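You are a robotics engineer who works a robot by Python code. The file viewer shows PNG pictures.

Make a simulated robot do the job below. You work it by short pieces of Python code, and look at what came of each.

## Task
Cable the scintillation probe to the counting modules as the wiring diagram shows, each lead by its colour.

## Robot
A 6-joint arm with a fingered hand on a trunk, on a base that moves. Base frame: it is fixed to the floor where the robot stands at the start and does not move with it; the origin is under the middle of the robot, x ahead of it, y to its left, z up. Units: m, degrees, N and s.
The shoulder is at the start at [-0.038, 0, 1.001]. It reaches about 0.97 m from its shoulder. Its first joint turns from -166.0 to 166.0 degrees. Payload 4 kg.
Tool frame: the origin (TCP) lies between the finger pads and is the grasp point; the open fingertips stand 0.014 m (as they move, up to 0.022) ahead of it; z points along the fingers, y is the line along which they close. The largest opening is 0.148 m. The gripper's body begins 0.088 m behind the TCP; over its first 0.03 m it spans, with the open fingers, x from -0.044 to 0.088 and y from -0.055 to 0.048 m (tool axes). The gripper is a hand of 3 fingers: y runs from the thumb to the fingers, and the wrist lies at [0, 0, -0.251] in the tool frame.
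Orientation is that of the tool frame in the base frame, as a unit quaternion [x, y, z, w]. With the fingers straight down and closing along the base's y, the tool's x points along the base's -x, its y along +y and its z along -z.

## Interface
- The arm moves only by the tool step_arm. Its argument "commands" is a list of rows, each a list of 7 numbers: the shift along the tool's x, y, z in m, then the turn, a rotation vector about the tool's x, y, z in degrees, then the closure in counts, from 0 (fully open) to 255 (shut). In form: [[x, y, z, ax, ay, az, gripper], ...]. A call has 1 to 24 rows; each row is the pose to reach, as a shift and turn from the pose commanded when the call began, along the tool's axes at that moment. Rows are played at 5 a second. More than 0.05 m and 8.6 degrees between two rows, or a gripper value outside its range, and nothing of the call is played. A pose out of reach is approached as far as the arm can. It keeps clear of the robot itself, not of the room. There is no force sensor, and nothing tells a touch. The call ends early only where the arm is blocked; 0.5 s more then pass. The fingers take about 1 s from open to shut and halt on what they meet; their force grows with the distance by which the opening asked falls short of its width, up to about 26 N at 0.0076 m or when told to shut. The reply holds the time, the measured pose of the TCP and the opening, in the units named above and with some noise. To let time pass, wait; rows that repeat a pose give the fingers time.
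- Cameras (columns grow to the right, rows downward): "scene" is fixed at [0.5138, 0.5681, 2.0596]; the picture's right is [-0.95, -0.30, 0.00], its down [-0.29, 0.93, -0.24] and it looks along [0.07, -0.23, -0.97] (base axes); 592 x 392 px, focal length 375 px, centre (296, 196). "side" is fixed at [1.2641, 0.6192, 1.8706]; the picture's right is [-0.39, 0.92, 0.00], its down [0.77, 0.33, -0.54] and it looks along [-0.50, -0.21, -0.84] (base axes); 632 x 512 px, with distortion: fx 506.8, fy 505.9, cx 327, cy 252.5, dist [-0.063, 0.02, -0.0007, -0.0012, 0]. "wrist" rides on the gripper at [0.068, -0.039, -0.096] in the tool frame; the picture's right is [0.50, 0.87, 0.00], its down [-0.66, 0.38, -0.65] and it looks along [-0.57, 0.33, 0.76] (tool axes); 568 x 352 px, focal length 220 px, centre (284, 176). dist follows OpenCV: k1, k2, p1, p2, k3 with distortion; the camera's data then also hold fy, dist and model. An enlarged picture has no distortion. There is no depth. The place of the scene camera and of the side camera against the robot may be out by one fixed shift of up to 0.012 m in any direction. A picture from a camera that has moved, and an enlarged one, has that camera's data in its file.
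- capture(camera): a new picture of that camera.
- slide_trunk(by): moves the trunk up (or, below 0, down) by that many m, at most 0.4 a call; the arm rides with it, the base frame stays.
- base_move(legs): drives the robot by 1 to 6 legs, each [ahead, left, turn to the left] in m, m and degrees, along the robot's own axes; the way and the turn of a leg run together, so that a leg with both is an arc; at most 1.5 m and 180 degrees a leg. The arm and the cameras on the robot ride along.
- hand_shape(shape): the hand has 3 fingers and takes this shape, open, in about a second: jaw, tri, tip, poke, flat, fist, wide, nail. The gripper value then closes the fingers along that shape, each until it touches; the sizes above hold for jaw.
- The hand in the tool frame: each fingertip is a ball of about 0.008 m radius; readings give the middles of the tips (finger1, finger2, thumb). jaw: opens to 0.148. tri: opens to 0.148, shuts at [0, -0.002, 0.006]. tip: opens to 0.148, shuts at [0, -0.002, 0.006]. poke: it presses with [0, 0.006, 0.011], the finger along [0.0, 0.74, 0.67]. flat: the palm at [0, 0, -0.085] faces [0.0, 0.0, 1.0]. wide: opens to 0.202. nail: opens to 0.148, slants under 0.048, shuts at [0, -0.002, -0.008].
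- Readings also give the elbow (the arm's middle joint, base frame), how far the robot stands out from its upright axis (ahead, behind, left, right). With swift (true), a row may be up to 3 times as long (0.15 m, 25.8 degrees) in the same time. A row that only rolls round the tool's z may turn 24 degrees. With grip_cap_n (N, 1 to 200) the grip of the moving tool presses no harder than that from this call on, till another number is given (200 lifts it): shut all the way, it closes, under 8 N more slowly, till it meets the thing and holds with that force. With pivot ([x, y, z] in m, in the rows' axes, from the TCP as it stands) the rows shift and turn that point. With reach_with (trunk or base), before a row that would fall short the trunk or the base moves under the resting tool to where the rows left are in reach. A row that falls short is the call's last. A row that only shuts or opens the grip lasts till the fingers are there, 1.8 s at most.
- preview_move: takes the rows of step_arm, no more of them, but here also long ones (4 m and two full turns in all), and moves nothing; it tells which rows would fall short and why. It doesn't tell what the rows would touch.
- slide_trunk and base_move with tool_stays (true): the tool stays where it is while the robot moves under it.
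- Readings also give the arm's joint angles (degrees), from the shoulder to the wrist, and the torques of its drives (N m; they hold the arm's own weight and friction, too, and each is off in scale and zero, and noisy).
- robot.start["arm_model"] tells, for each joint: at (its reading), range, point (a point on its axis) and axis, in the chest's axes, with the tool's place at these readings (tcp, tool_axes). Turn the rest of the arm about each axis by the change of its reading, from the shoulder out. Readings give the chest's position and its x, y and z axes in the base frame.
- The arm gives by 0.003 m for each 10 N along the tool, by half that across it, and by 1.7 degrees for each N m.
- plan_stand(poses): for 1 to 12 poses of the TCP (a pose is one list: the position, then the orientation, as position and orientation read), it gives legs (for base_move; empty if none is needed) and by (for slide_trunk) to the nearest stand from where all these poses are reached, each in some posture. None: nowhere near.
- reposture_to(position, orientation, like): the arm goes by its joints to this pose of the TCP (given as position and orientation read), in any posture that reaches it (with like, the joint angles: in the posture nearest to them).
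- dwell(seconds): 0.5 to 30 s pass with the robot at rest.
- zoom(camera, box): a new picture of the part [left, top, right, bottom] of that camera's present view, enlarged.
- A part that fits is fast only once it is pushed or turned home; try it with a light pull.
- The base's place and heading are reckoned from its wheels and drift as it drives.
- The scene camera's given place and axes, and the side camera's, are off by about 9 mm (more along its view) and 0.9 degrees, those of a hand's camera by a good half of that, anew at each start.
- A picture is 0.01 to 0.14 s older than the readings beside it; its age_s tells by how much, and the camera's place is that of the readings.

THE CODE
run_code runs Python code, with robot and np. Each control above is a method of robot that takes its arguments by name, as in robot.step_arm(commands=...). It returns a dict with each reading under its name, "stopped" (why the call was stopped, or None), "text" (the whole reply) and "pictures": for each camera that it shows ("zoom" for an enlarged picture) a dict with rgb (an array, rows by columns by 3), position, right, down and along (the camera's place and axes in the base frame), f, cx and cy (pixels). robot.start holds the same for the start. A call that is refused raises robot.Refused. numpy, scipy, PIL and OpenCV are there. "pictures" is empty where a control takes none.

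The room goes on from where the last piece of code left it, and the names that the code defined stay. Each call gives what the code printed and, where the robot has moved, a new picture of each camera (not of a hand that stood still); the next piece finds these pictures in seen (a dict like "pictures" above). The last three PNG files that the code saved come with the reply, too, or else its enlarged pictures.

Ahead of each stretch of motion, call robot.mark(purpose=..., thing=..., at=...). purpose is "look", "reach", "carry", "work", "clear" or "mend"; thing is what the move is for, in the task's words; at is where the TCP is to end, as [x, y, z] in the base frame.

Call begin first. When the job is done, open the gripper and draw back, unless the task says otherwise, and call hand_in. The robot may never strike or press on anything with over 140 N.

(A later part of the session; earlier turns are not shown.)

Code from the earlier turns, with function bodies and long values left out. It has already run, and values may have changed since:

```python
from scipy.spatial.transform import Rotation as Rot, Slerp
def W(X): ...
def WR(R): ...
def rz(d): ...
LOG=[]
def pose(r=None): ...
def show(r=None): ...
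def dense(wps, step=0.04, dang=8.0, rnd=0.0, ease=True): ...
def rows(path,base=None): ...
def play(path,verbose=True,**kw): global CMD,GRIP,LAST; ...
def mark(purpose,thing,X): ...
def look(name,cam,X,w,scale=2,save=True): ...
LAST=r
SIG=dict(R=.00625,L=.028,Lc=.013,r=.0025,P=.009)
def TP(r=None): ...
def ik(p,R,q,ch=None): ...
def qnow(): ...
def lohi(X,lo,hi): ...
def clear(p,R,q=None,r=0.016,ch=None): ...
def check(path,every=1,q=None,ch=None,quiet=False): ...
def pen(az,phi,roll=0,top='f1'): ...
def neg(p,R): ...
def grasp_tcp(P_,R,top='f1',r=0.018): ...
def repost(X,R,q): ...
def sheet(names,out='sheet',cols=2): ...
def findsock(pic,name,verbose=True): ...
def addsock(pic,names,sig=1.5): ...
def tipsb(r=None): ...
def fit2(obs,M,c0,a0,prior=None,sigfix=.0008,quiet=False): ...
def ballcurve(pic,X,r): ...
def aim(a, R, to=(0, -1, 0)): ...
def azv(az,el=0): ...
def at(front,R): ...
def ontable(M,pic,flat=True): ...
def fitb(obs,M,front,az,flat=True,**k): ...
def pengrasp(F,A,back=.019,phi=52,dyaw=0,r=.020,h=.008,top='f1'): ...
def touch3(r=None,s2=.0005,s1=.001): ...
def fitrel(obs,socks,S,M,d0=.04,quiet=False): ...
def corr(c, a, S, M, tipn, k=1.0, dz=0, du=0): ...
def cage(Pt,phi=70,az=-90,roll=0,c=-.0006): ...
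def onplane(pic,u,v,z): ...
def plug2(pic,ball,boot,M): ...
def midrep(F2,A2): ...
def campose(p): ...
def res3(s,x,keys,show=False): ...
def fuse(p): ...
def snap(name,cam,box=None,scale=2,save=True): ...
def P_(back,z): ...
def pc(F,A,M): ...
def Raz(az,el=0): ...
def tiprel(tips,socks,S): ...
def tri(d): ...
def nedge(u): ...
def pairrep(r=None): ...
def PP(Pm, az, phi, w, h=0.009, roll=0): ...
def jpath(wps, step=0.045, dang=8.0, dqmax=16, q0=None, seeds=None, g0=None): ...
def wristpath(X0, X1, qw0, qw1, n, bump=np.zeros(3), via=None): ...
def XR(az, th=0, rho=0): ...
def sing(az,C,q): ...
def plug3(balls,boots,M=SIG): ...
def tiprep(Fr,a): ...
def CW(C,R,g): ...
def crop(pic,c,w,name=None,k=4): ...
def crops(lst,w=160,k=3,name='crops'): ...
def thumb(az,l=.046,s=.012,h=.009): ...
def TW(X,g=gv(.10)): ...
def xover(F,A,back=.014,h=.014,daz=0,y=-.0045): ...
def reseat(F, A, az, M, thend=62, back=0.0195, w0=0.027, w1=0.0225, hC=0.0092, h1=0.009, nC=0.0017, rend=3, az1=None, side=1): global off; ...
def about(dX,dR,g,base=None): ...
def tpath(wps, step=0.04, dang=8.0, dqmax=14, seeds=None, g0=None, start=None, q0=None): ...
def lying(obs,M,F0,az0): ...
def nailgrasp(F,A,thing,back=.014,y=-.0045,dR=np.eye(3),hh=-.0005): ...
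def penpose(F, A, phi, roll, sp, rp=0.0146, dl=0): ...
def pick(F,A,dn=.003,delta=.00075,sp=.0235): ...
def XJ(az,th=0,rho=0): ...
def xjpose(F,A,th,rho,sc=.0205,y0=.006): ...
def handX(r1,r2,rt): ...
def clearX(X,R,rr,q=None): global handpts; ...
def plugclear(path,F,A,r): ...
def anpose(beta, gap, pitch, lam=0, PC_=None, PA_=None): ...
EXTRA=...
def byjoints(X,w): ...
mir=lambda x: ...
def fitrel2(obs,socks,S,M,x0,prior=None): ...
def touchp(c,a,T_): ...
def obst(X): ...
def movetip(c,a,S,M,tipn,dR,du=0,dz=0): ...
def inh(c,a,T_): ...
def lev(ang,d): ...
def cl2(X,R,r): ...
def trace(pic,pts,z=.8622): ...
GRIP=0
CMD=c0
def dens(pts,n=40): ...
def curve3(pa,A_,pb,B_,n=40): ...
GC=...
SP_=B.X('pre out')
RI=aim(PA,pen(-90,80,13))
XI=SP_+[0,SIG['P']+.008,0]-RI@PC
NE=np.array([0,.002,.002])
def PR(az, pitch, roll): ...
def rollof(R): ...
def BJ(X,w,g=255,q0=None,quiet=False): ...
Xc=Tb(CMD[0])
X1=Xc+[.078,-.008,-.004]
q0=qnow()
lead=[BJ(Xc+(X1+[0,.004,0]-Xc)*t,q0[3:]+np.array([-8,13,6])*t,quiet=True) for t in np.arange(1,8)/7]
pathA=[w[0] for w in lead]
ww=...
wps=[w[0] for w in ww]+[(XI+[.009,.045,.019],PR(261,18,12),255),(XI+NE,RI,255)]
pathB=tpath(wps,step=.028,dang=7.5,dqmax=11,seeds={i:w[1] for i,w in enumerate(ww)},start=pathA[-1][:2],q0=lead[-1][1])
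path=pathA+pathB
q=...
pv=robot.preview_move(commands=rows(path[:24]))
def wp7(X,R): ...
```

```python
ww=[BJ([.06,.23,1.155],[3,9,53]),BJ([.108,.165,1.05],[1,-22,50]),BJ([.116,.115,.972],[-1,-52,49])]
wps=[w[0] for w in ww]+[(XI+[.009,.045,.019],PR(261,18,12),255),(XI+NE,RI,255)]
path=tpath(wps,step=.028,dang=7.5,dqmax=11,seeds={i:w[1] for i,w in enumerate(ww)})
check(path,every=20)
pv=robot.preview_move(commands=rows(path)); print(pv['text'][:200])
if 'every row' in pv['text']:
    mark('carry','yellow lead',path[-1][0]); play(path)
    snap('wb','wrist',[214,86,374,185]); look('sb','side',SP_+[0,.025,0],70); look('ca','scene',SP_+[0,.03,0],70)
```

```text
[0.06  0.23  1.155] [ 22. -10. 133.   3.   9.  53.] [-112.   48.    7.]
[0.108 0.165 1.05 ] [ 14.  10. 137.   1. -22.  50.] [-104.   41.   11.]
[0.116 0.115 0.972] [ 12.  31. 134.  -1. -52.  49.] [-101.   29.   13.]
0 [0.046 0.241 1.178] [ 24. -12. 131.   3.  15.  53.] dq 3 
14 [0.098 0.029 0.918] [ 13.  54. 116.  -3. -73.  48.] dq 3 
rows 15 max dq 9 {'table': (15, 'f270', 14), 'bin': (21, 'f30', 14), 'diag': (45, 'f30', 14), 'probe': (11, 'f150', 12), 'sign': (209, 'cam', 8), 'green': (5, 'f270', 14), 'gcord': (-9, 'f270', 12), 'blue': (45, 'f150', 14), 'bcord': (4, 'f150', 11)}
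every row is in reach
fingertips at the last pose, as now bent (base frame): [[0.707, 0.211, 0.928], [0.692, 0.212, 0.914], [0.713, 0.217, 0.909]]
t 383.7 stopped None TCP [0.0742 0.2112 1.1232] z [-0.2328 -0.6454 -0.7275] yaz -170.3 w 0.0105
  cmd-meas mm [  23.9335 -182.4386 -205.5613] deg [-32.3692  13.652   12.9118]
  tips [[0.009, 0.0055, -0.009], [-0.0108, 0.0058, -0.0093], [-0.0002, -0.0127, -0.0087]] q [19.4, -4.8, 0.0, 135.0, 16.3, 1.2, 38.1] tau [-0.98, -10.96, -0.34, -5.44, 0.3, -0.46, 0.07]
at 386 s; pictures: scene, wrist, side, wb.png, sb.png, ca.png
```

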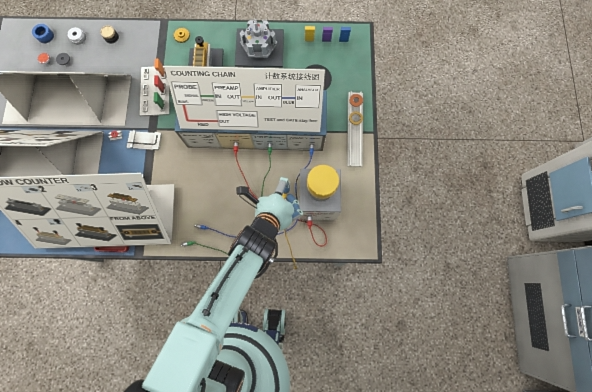

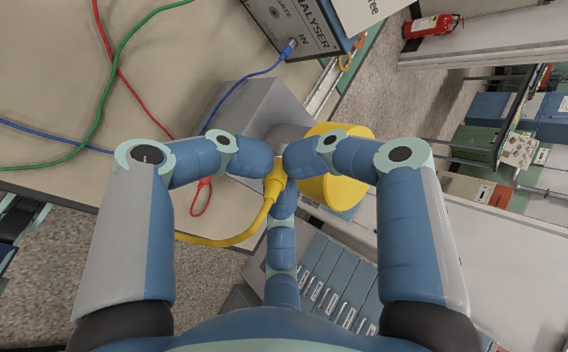

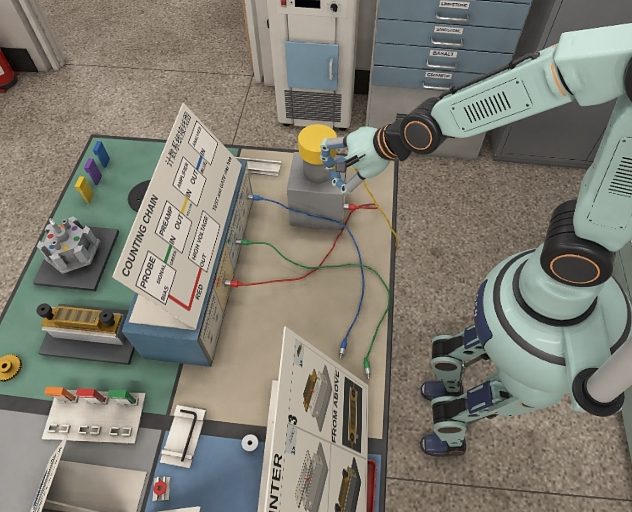

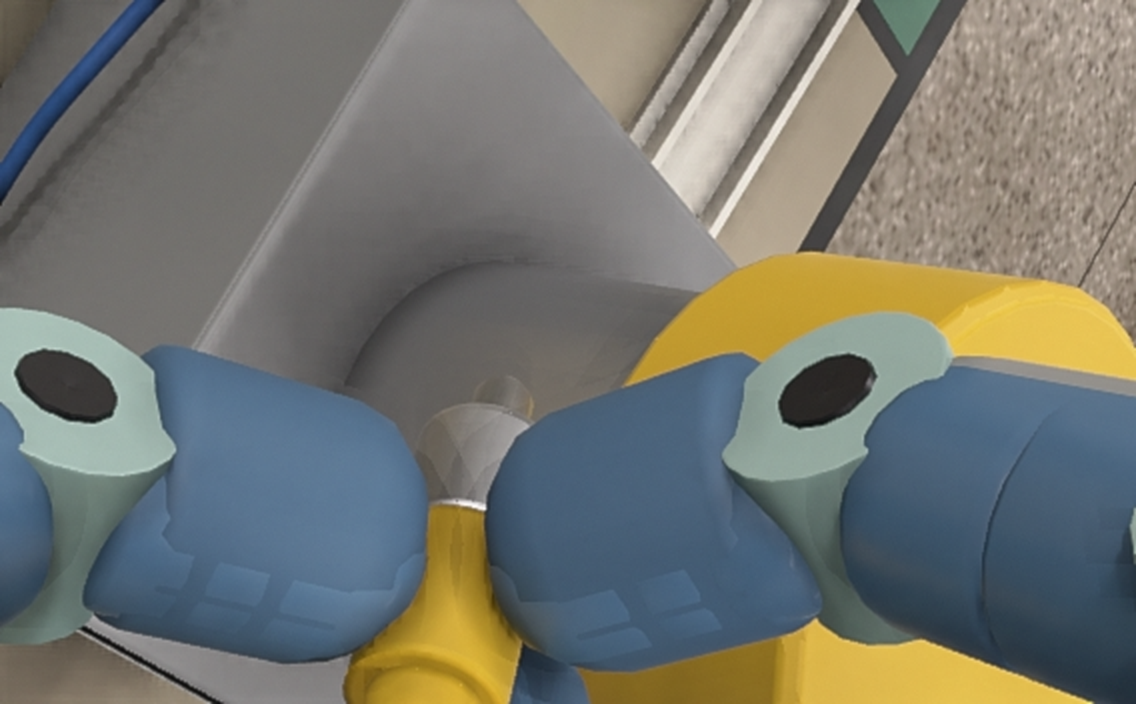

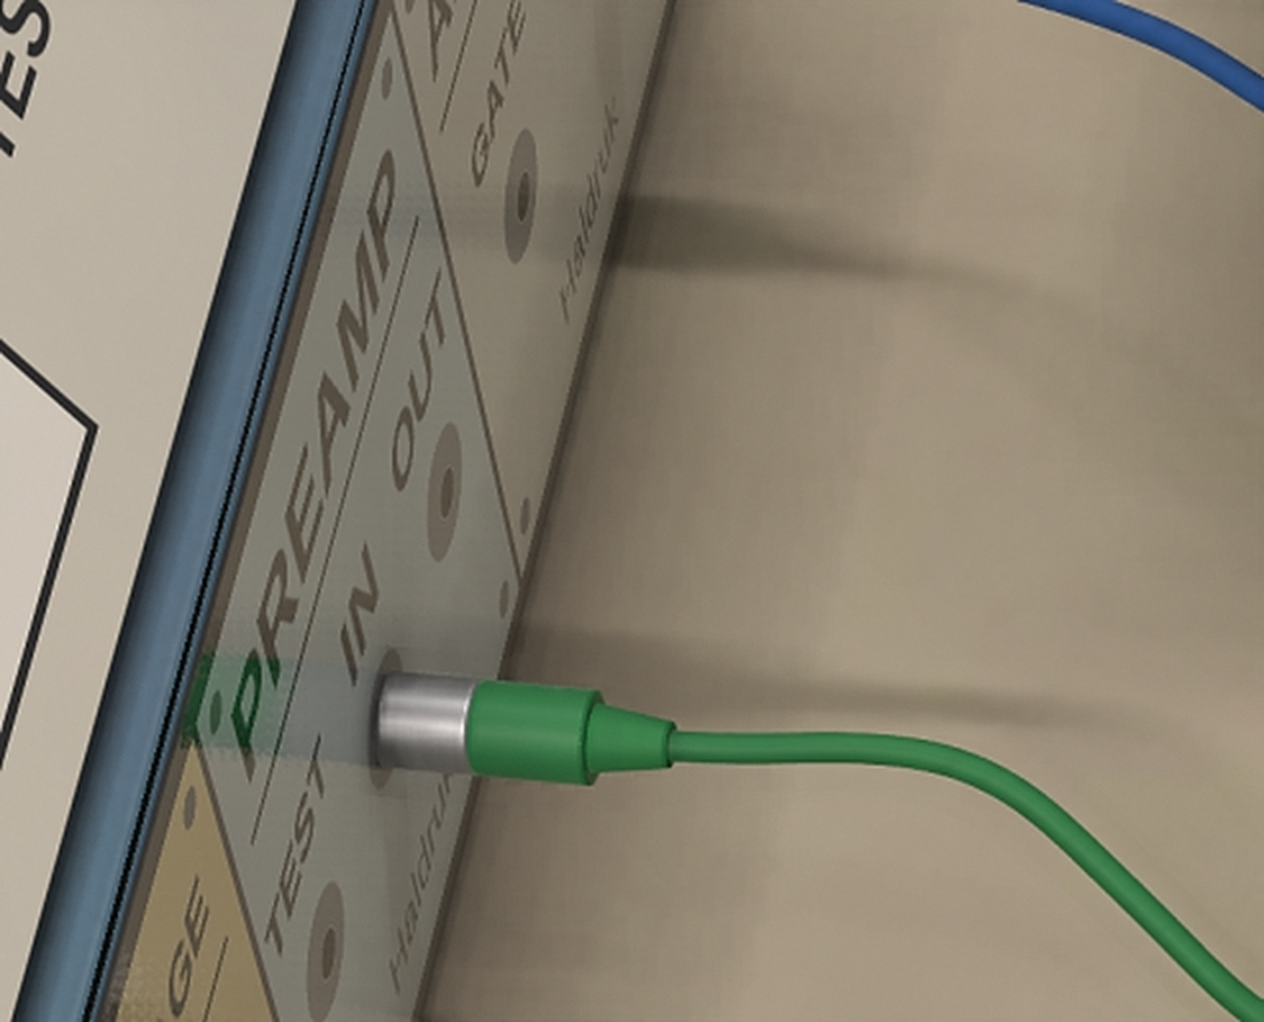

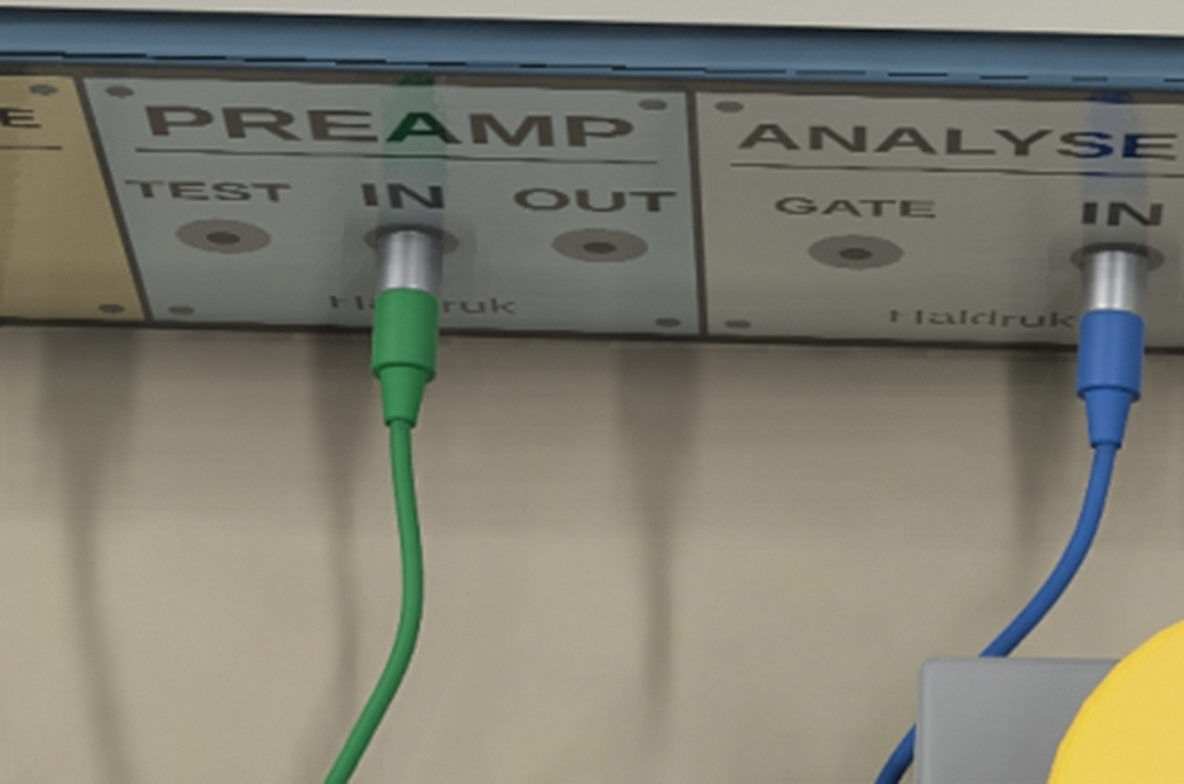

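```python
print(LAST['text'][:700])
SOCK={'sb':(446,492),'ca':(600,246.5)}
pv=robot.preview_move(commands=[[0,0,0,0,0,0,255]]); print(pv['text'])
print((W(tipsb()[0]),W(tipsb()[1]),W(tipsb()[2])))
for i in range(5): print(i,path[i][0].round(4))
```

```text
clock: 383.7
position: [0.6273, 0.372, 1.1232]
orientation: [0.826, -0.426, 0.155, 0.335]
grip_width: 0.0105
shape: nail
fingertips: [[0.009, 0.0055, -0.009], [-0.0108, 0.0058, -0.0093], [-0.0002, -0.0127, -0.0087]]
joint angles: [19.4, -4.8, 0.0, 135.0, 16.3, 1.2, 38.1]
joint torques: [-0.98, -10.96, -0.34, -5.44, 0.3, -0.46, 0.07]
elbow: [0.6484, 0.8151, 1.5252]
out of reach, approached as far as the arm can: row 4 (row 4: the arm can't take that pose from this posture; short by 0.013 m and 1.0 degrees)
joints allow a turn about the tool's z of: [220.0, -260.0]
trunk travel left (down, up): [-0.3, 0.017]
robot x, y, heading: [0.6422, 0.8411, -71.5]
stands out: [0.468, 0.26, 0.349, 0.26]
ch
every row is in reach
fingertips at the last pose, as now bent (base frame): [[0.631, 0.371, 1.137], [0.618, 0.383, 1.127], [0.64, 0.384, 1.125]]
(array([0.628 , 0.3708, 1.1372]), array([0.6161, 0.3828, 1.1268]), array([0.6373, 0.3837, 1.1243]))
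0 [0.0462 0.241  1.1776]
1 [0.0591 0.2308 1.1565]
2 [0.071  0.2192 1.1355]
3 [0.0824 0.2066 1.1148]
4 [0.093  0.1934 1.094 ]
at 387 s; pictures: scene, wrist, side
```

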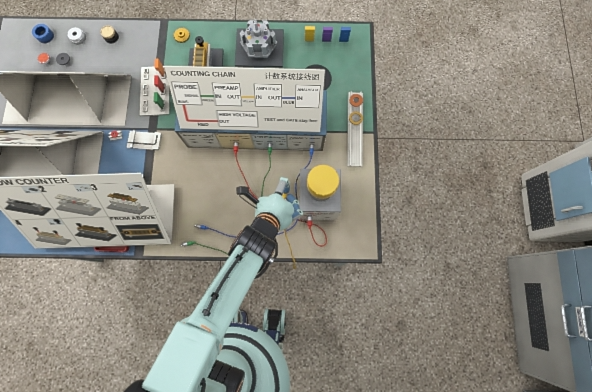

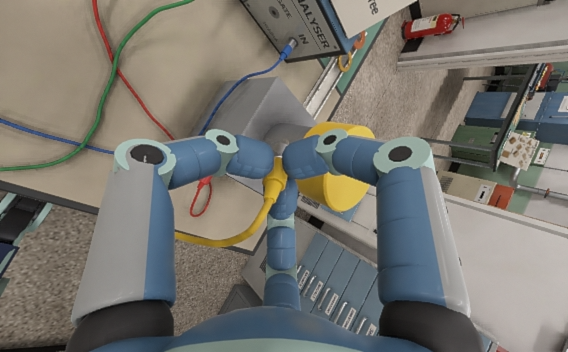

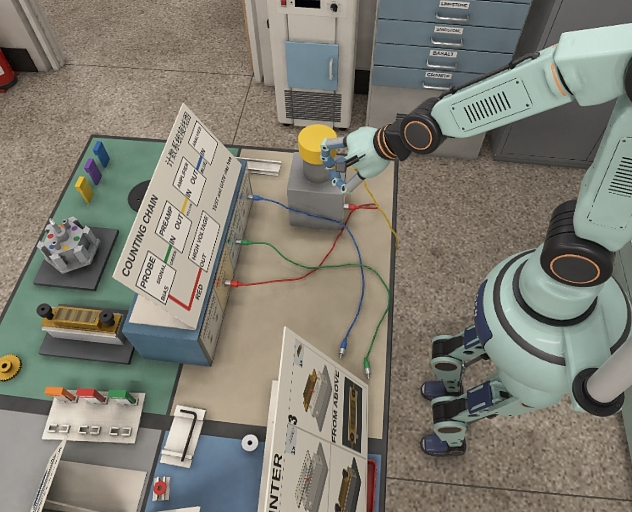

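```python
import re
def resync():
    global CMD
    pv=robot.preview_move(commands=[[0,0,0,0,0,0,GRIP]]); m=re.search(r'base frame\): (\[\[.*\]\])',pv['text']); T=np.array(eval(m.group(1)))
    pw,Rw=pose(); Tm=pw+np.array(LAST['fingertips'])@Rw.T; d=(T-Tm).mean(0); CMD=[pw+d,Rw]; print('resync',(d*1e3).round(1))
def play(path,verbose=True,**kw):
    global LAST,CMD,GRIP
    i=0
    while i<len(path):
        n=min(24,len(path)-i)
        while n>1 and max(np.degrees(Rot.from_matrix(CMD[1].T@WR(b)).magnitude()) for a,b,g in path[i:i+n])>175: n-=1
        part=path[i:i+n]; i+=n
        LAST=robot.step_arm(commands=rows(part),**kw); LOG.append({k:v for k,v in LAST.items() if k!='pictures'})
        CMD=[W(part[-1][0]),WR(part[-1][1])]; GRIP=part[-1][2]
        if LAST['stopped'] or 'out of reach' in LAST['text']:
            print('STOPPED',LAST['text'][:900]); resync(); break
    if verbose: show()
    return LAST
resync()
ww=[BJ([.092,.193,1.09],[16,-9,38]),BJ([.108,.165,1.045],[8,-24,44]),BJ([.116,.115,.972],[-1,-52,49])]
wps=[w[0] for w in ww]+[(XI+[.009,.045,.019],PR(261,18,12),255),(XI+NE,RI,255)]
path=tpath(wps,step=.028,dang=7.5,dqmax=11,seeds={i:w[1] for i,w in enumerate(ww)})
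check(path,every=1)
pv=robot.preview_move(commands=rows(path)); print(pv['text'][:200])
if 'every row' in pv['text']:
    mark('carry','yellow lead',path[-1][0]); play(path)
    snap('wb','wrist',[214,86,374,185]); look('sb','side',SP_+[0,.025,0],70); look('ca','scene',SP_+[0,.03,0],70)
```

```text
resync [2.5 0.2 0.2]
[0.092 0.193 1.09 ] [ 15.   1. 137.  16.  -9.  38.] [-109.   45.   11.]
[0.108 0.165 1.045] [ 12.  11. 138.   8. -24.  44.] [-106.   40.   13.]
[0.116 0.115 0.972] [ 12.  31. 134.  -1. -52.  49.] [-101.   29.   13.]
0 [0.079 0.209 1.119] [ 19.  -4. 136.   3.  -0.  51.] dq 13 
1 [0.085 0.202 1.106] [ 17.  -2. 136.  12.  -4.  42.] dq 9 
2 [0.094 0.19  1.085] [ 15.   2. 137.  16. -11.  38.] dq 6 
3 [0.103 0.177 1.064] [ 13.   6. 138.  12. -17.  41.] dq 7 
4 [0.108 0.164 1.043] [ 12.  11. 138.   8. -25.  44.] dq 7 
5 [0.112 0.15  1.021] [ 12.  17. 138.   5. -33.  46.] dq 8 
6 [0.114 0.136 1.   ] [ 12.  23. 137.   2. -41.  48.] dq 8 
7 [0.116 0.121 0.979] [ 12.  29. 135.  -0. -49.  49.] dq 8 
8 [0.115 0.104 0.96 ] [ 12.  36. 132.  -2. -58.  49.] dq 9 
9 [0.11  0.085 0.943] [ 13.  43. 129.  -3. -66.  49.] dq 8 
10 [0.105 0.063 0.93 ] [ 13.  48. 124.  -3. -71.  49.] dq 5 
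11 [0.1   0.04  0.921] [ 13.  52. 118.  -3. -73.  48.] dq 5 
12 [0.098 0.029 0.918] [ 13.  54. 116.  -3. -73.  48.] dq 3 
rows 13 max dq 13 {'table': (15, 'f270', 12), 'bin': (21, 'f30', 12), 'diag': (45, 'f30', 12), 'probe': (11, 'f150', 10), 'sign': (208, 'cam', 6), 'green': (5, 'f270', 12), 'gcord': (-8, 'f270', 10), 'blue': (45, 'f150', 12), 'bcord': (3, 'f150', 9)}
would fall short: row 1 (row 1: the arm can't take that pose from this posture; short by 0.003 m and 0.0 degrees; another posture of the arm reaches the last pose; with reach_with the robot looks for
at 387 s; pictures: scene, wrist, side
```

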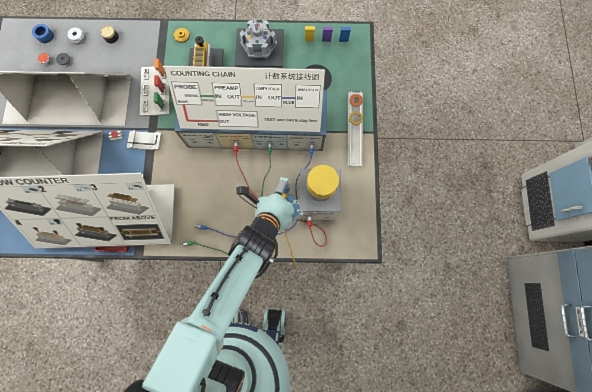

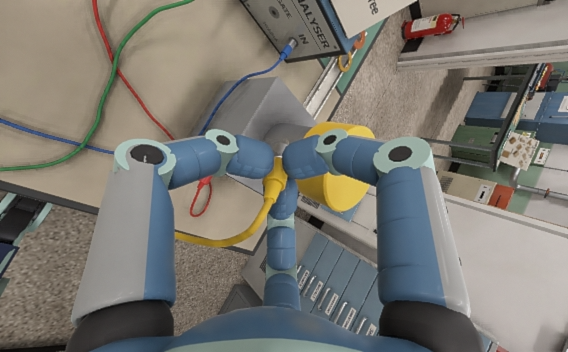

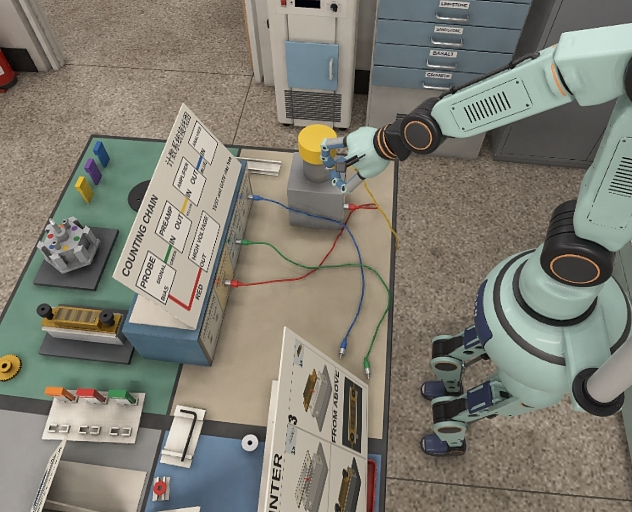

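```python
for k in (1,2):
    pv=robot.preview_move(commands=rows(path[k:])); print(k,pv['text'][:200])
    if 'every row' in pv['text']:
        mark('carry','yellow lead',path[-1][0]); play(path[k:])
        snap('wb','wrist',[214,86,374,185]); look('sb','side',SP_+[0,.025,0],70); look('ca','scene',SP_+[0,.03,0],70); break
```

```text
1 every row is in reach
fingertips at the last pose, as now bent (base frame): [[0.707, 0.212, 0.93], [0.692, 0.213, 0.916], [0.713, 0.217, 0.911]]
t 390.2 stopped None TCP [0.0977 0.0288 0.9165] z [-0.1564 -0.9656 -0.2078] yaz -178.0 w 0.01
  cmd-meas mm [0.3644 0.0331 1.1387] deg [-0.0306  0.0668 -0.2036]
  tips [[0.009, 0.0055, -0.009], [-0.0111, 0.0054, -0.0076], [-0.0002, -0.0127, -0.0087]] q [12.9, 53.9, 0.0, 115.6, -3.1, -73.1, 48.1] tau [-0.52, -24.62, -0.49, -3.18, -0.01, -0.89, 0.18]
at 392 s; pictures: scene, wrist, side, wb.png, sb.png, ca.png
```

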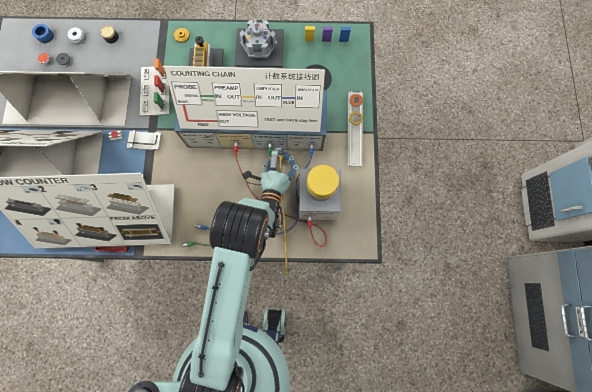

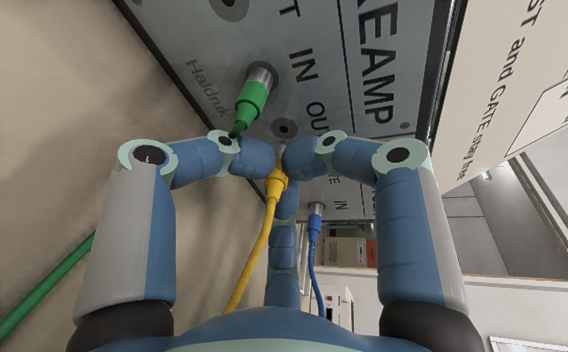

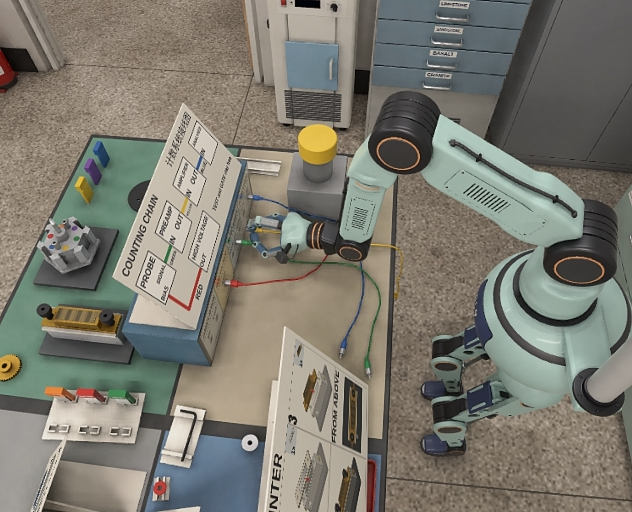

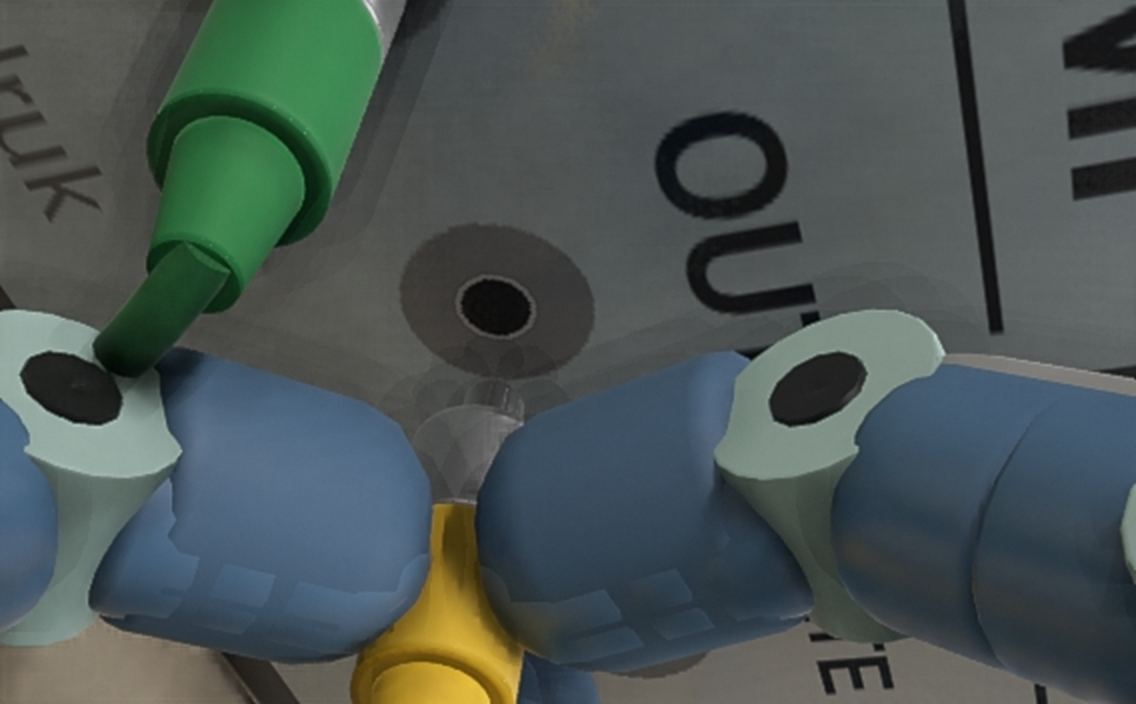

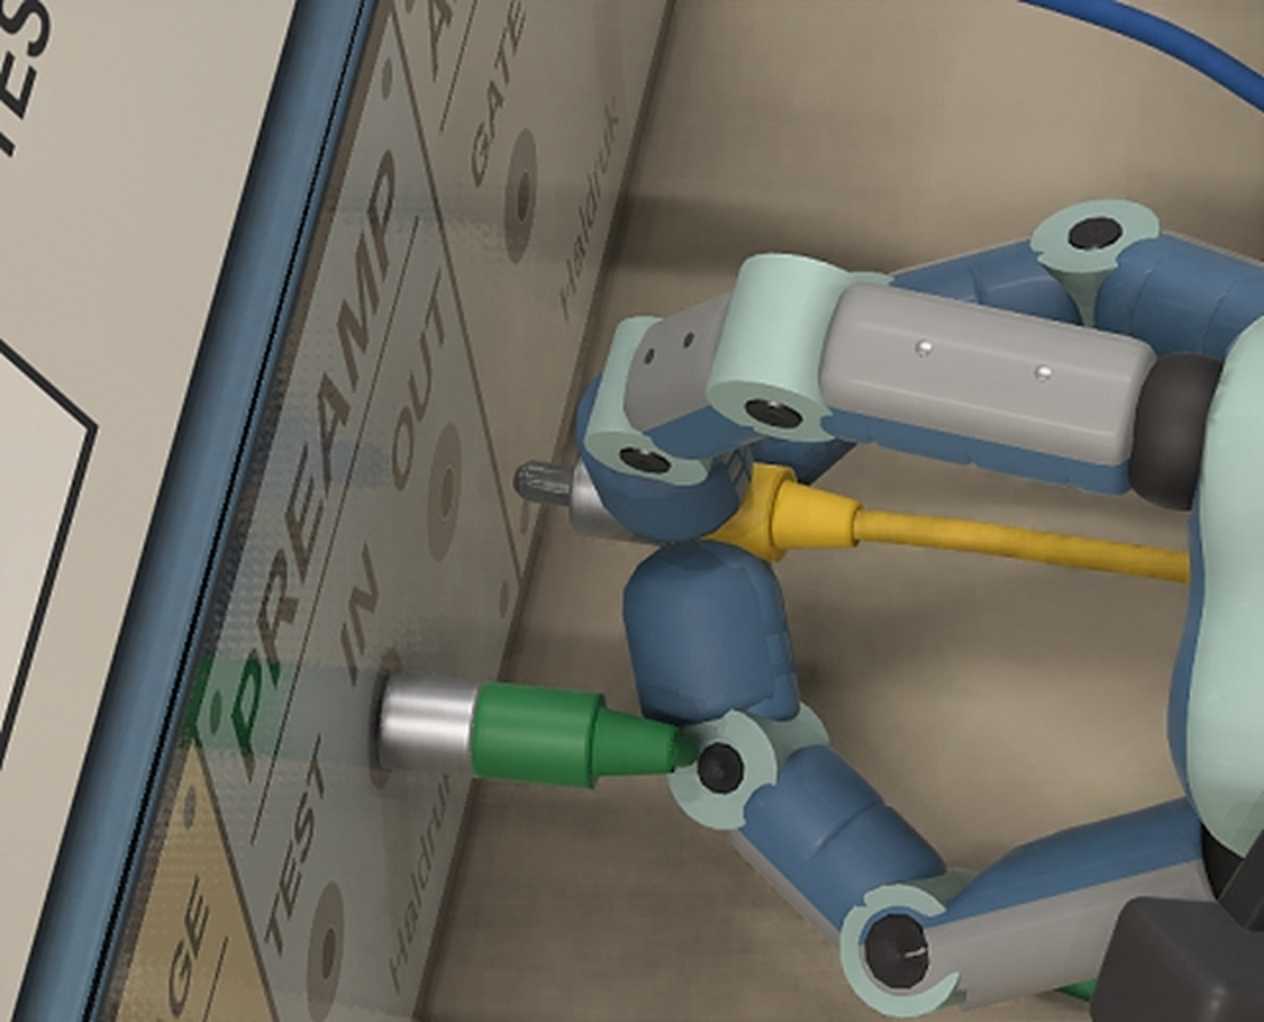

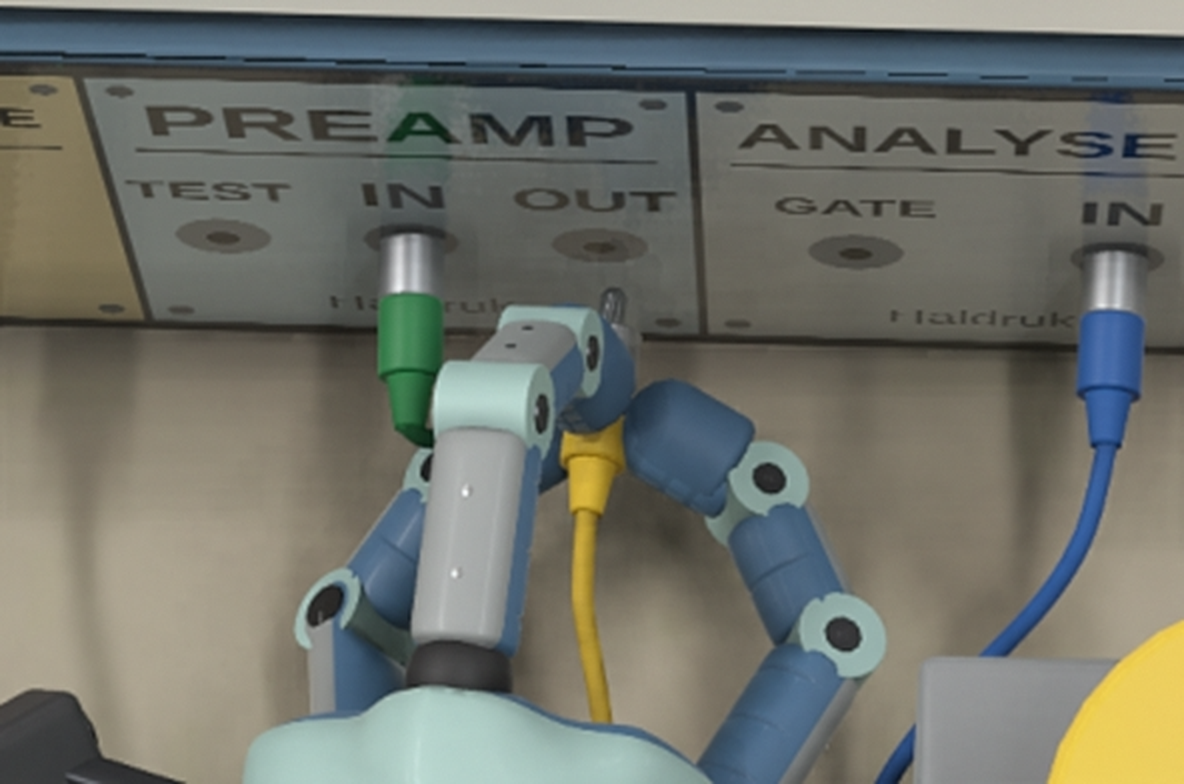

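```python
crops([('wb',(470,440)),('sb',(590,490)),('ca',(610,330))],w=180,k=3,name='crops')
obs=[('wb','body',351,685),('wb','body',521,690),('wb','body',413,440),('wb','ball',495,407),('wb','col',453,503),('wb','rear',432,647),('wb','front',465,405),
     ('sb','body',765,463),('sb','body',765,560),('sb','body',590,533),('sb','ball',533,480),('sb','rear',773,512),('sb','front',570,495),('sb','boot',858,525),
     ('ca','body',561,455),('ca','body',624,462),('ca','body',641,345),('ca','ball',614,300),('ca','rear',592,453),('ca','boot',585,511)]
socks={'wb':(SP_,(496,306)),'sb':(SP_,SOCK['sb']),'ca':(SP_,SOCK['ca'])}
def t3(c,a,T_):
    d=[np.linalg.norm(np.cross(t-c,a)) for t in T_]; return [(x-.0122)/.001 for x in d]
c,a,PC,PA=fitrel2(obs,socks,SP_,SIG,[0,.018,0,-95,0],t3)
```

```text
rel front [-2.3 17.6  1.1] tip [-3.   8.9  0.7] az -94.4 el -2.2 sd [0.1 0.1 0.2 0.3 0.4] offs {'wb': array([ 0.6, -0.2, -0.5]), 'sb': array([ 0.5, -0.6, -0.2]), 'ca': array([ 0.2, -0.5,  0.2])}
 res [ 0.1  0.2  1.1 -1.9  1.8 -0.1 -1.2 -0.8 -0.7 -0.2  0.  -1.1 -0.4  1.   0.  -0.9 -1.3 -0.3  0.7  0.1 -0.1 -1.6  0.4  1.   0.8 -0.3 -0.1 -1.2  2.5 -0.9  1.4 -0.9 -1.1]
 tool [ 1.1 -0.7 11.5] [0.18  0.056 0.982] to z 10.8
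   f1 along -18.4 toward tips -13.1 lateral 3.6;   f2 along -20.6 toward tips 6.1 lateral 9.5;   th along -20.8 toward tips 0.9 lateral -11.0;
at 392 s; pictures: crops.png
```

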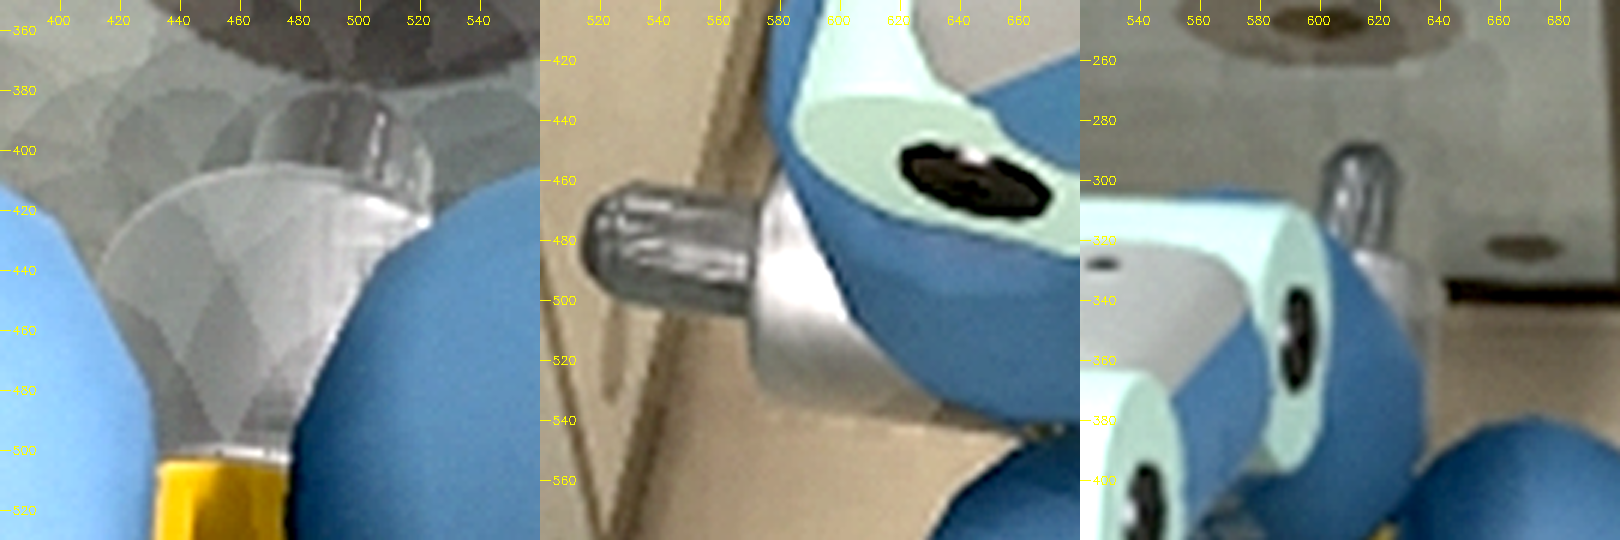

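```python
p,R=TP(); RI=aim(PA,R); print(rollof(RI)); XI=SP_+[0,SIG['P']+.008,0]-RI@PC
def rolled(ro,d): 
    R_=RI@rz(-ro); return (XI+np.array(d),R_,255)
for ro,d in ((0,(0,0,0)),(10,(0,.006,.03)),(30,(0,.008,.048)),(42,(0,.008,.042)),(45,(-.002,.006,.03)),(42,(-.002,.004,.018)),(30,(-.002,.003,.011)),(15,(-.001,.002,.005)),(5,(0,0,0)),(5,(0,-.017,0)),(0,(0,-.017,0))):
    X_,R_,_=rolled(ro,d); print(ro,d,{k:v for k,v in clear(X_,R_,None,.013).items() if v[0]<20})
```

```text
(np.float64(-94.73391463881713), np.float64(9.773787264555766), np.float64(13.31474609229933))
0 (0, 0, 0) {'table': (11, 'f270'), 'probe': (16, 'f150'), 'green': (7, 'f270'), 'gcord': (-5, 'f270'), 'bcord': (9, 'palm')}
10 (0, 0.006, 0.03) {'probe': (12, 'f150'), 'green': (4, 'f270'), 'gcord': (-9, 'f270'), 'bcord': (12, 'f150')}
30 (0, 0.008, 0.048) {'probe': (13, 'f150'), 'green': (18, 'f270'), 'gcord': (2, 'f270')}
42 (0, 0.008, 0.042) {'probe': (16, 'f150'), 'gcord': (13, 'f270')}
45 (-0.002, 0.006, 0.03) {'probe': (17, 'f150'), 'gcord': (19, 'f270'), 'bcord': (13, 'palm')}
42 (-0.002, 0.004, 0.018) {'table': (12, 'f270'), 'probe': (17, 'f150'), 'gcord': (19, 'cam'), 'bcord': (9, 'palm')}
30 (-0.002, 0.003, 0.011) {'table': (7, 'f270'), 'probe': (14, 'f150'), 'green': (18, 'f270'), 'gcord': (12, 'f270'), 'bcord': (7, 'palm')}
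15 (-0.001, 0.002, 0.005) {'table': (7, 'f270'), 'probe': (13, 'f150'), 'green': (12, 'f270'), 'gcord': (2, 'f270'), 'bcord': (7, 'palm')}
5 (0, 0, 0) {'table': (8, 'f270'), 'probe': (15, 'f150'), 'green': (9, 'f270'), 'gcord': (-2, 'f270'), 'bcord': (9, 'palm')}
5 (0, -0.017, 0) {'table': (8, 'f270'), 'bin': (6, 'f30'), 'green': (9, 'f270'), 'gcord': (-6, 'f270'), 'bcord': (10, 'palm')}
0 (0, -0.017, 0) {'table': (11, 'f270'), 'bin': (6, 'f30'), 'green': (6, 'f270'), 'gcord': (-9, 'f270'), 'bcord': (11, 'palm')}
at 392 s; pictures: none, as the robot has not moved
```

```python
path=dense([rolled(2,(0,.014,.02)),rolled(10,(0,.016,.044)),rolled(28,(0,.012,.053)),rolled(43,(-.001,.008,.044))],step=.016,dang=8,rnd=.5)
check(path,every=20); mark('mend','yellow lead',path[-1][0]); play(path)
look('sb','side',SP_+[.02,.07,0],130); look('ca','scene',SP_+[.02,.08,0],110)
```

```text
0 [0.099 0.034 0.924] [ 14.  53. 117.  -5. -75.  48.] dq 2 
7 [0.098 0.036 0.959] [ 16.  49. 120. -11. -75.   6.] dq 4 
rows 8 max dq 8 {'table': (20, 'f270', 0), 'bin': (27, 'f30', 0), 'diag': (40, 'f30', 5), 'probe': (8, 'f150', 2), 'sign': (240, 'cam', 0), 'green': (4, 'f270', 0), 'gcord': (-10, 'f270', 0), 'blue': (45, 'f150', 0), 'bcord': (4, 'f150', 1)}
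t 395.0 stopped None TCP [0.0988 0.0373 0.9601] z [-0.0829 -0.982  -0.1698] yaz -116.5 w 0.0083
  cmd-meas mm [-0.5065 -1.0515 -0.7469] deg [0.0091 0.1713 0.1235]
  tips [[0.009, 0.0055, -0.009], [-0.0108, 0.0069, -0.0084], [0.0, -0.0129, -0.008]] q [15.8, 48.6, 0.0, 119.6, -10.5, -74.3, 6.6] tau [0.2, -23.28, -0.39, -2.78, 0.23, -0.85, 0.09]
at 396 s; pictures: scene, wrist, side, sb.png, ca.png
```

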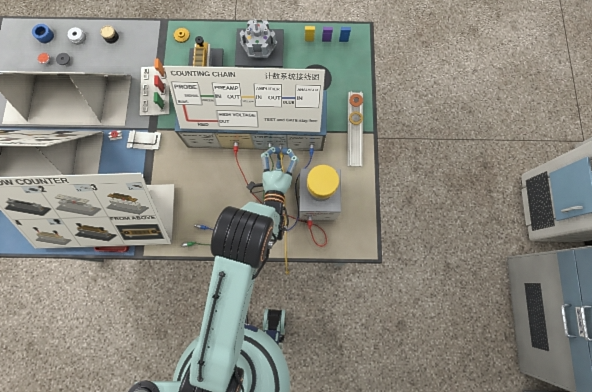

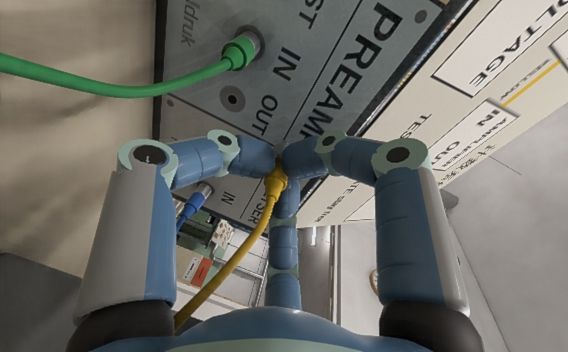

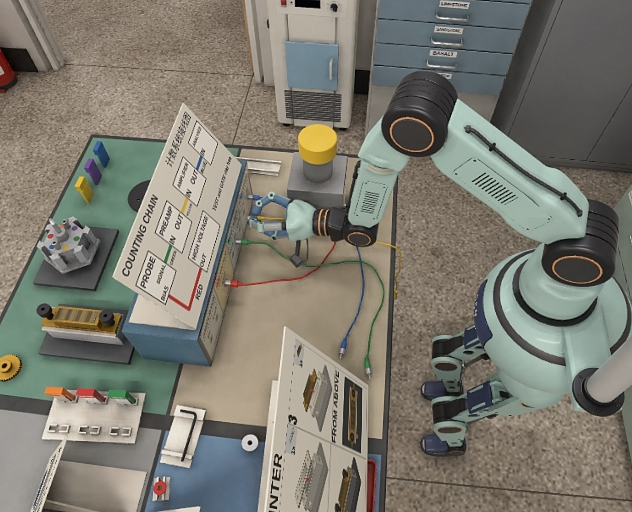

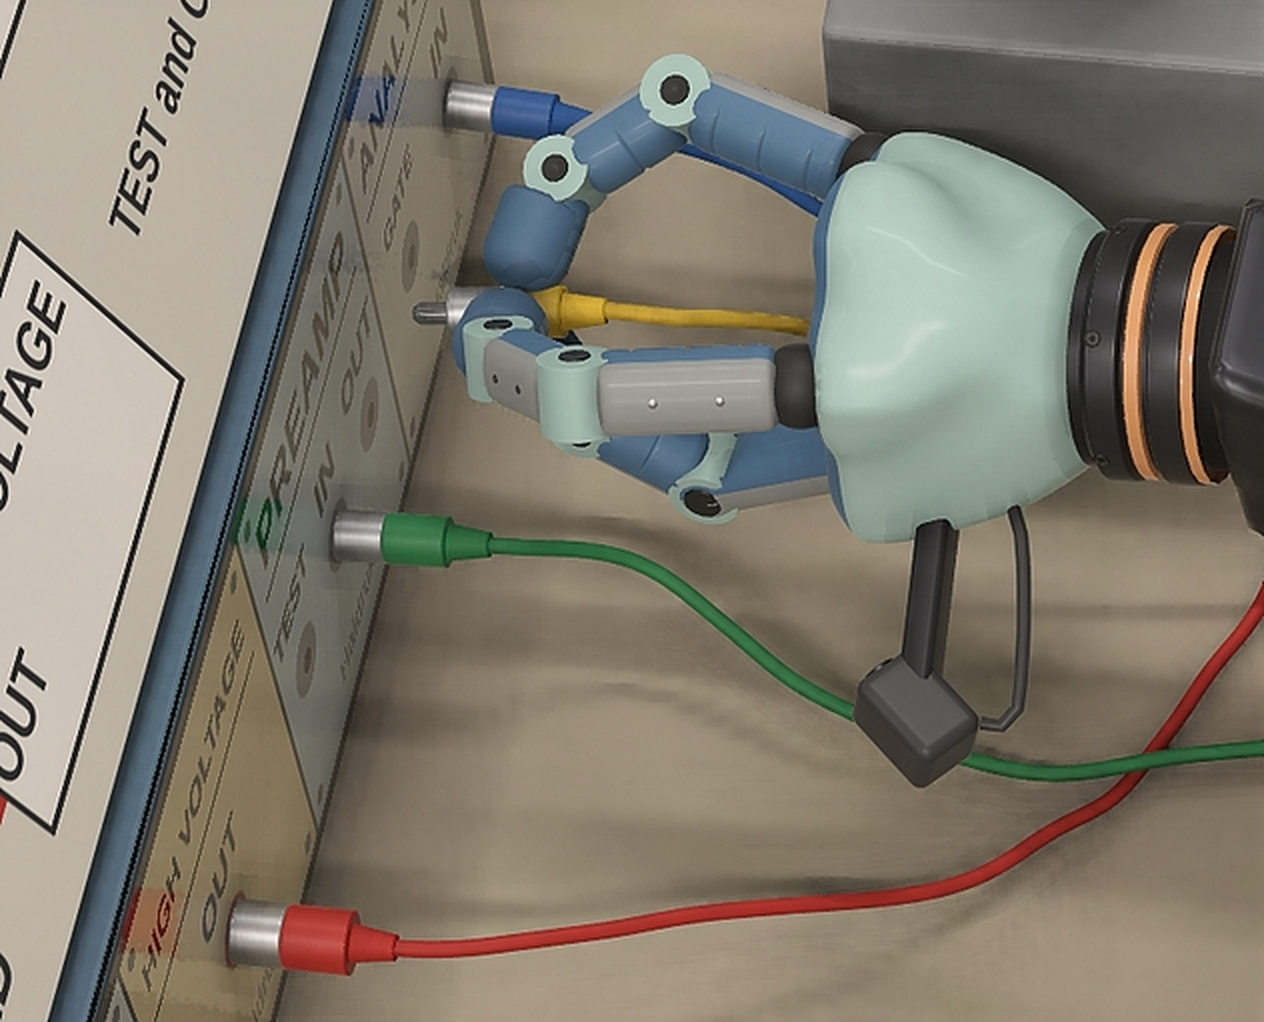

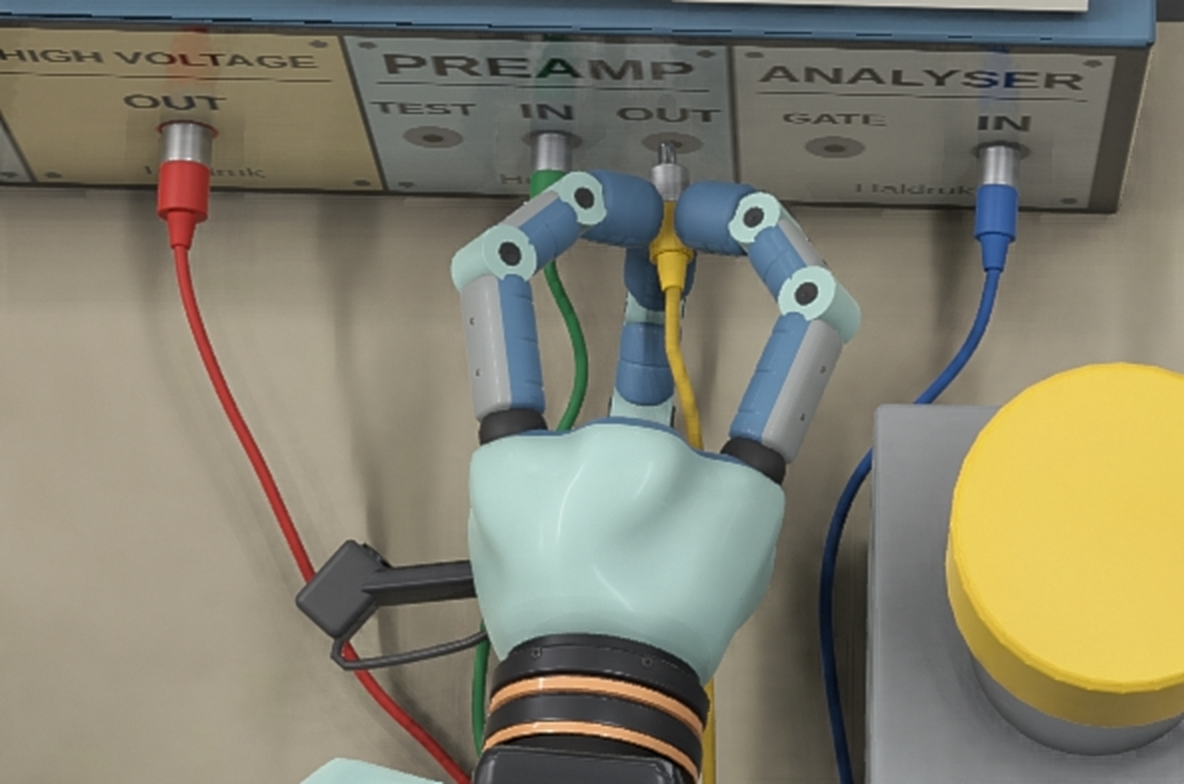

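```python
GC2=curve3('sb',[(492,545),(560,548),(620,560),(680,595),(740,648),(800,688),(855,712)],'ca',[(546,240),(550,265),(572,310),(583,350),(578,395),(565,428),(525,490),(495,570),(482,650)],24)
print(GC2[::2].round(3)); EXTRA['gcord']=(np.vstack([GC2,GC[GC[:,1]>.14]]),.0023)
wps=[rolled(46,(-.003,.006,.03)),rolled(42,(-.003,.004,.017)),rolled(29,(-.002,.003,.0105)),rolled(15,(-.001,.001,.005)),rolled(4,(-.0003,-.003,.001))]
for X_,R_,_ in wps: print({k:v for k,v in clear(X_,R_,None,.013).items() if v[0]<20})
path=dense(wps,step=.012,dang=7,rnd=.3); check(path,every=20)
```

```text
[[0.135 0.038 0.916]
 [0.132 0.046 0.912]
 [0.128 0.053 0.906]
 [0.125 0.061 0.901]
 [0.125 0.069 0.898]
 [0.127 0.076 0.894]
 [0.13  0.083 0.891]
 [0.135 0.091 0.888]
 [0.14  0.098 0.886]
 [0.143 0.106 0.884]
 [0.147 0.114 0.883]
 [0.149 0.122 0.882]]
{'probe': (16, 'f150'), 'gcord': (12, 'f270'), 'bcord': (12, 'palm')}
{'table': (11, 'f270'), 'probe': (16, 'f150'), 'gcord': (11, 'f270'), 'bcord': (7, 'palm')}
{'table': (7, 'f270'), 'probe': (13, 'f150'), 'green': (17, 'f270'), 'gcord': (0, 'f270'), 'bcord': (7, 'palm')}
{'table': (7, 'f270'), 'probe': (14, 'f150'), 'green': (12, 'f270'), 'gcord': (-7, 'f270'), 'bcord': (7, 'palm')}
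{'table': (10, 'f270'), 'probe': (17, 'f150'), 'green': (8, 'f270'), 'gcord': (-8, 'f270'), 'bcord': (9, 'palm')}
0 [0.097 0.035 0.954] [ 16.  49. 119. -11. -75.   5.] dq 2 
8 [0.099 0.025 0.916] [ 15.  56. 115. -10. -76.  45.] dq 3 
rows 9 max dq 7 {'table': (7, 'f270', 4), 'bin': (20, 'f30', 8), 'diag': (42, 'f30', 0), 'probe': (13, 'f150', 4), 'sign': (233, 'cam', 5), 'green': (8, 'f270', 8), 'gcord': (-9, 'f270', 7), 'blue': (37, 'f150', 7), 'bcord': (6, 'palm', 3)}
at 396 s; pictures: none, as the robot has not moved
```

```python
wps=[rolled(46,(-.003,.006,.03)),rolled(42,(-.003,.004,.0145)),rolled(29,(-.002,.003,.008)),rolled(15,(-.001,.001,.003)),rolled(4,(-.0003,-.003,.0005))]
path=dense(wps,step=.012,dang=7,rnd=.3)
mark('carry','yellow lead',path[-1][0]); play(path)
snap('wb','wrist',[214,86,374,185]); look('sb','side',SP_+[0,.025,0],70); look('ca','scene',SP_+[0,.03,0],70)
```

```text
t 398.8 stopped None TCP [0.0993 0.0254 0.9166] z [-0.0743 -0.9829 -0.1687] yaz -173.9 w 0.0082
  cmd-meas mm [-0.3737 -0.1382 -0.7469] deg [ 0.056  -0.0693 -0.4201]
  tips [[0.009, 0.0055, -0.009], [-0.0104, 0.0066, -0.0077], [0.0, -0.0129, -0.008]] q [15.3, 55.6, 0.0, 114.3, -10.4, -75.9, 45.0] tau [-0.14, -24.74, -0.35, -3.3, 0.1, -0.83, 0.1]
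at 401 s; pictures: scene, wrist, side, wb.png, sb.png, ca.png
```

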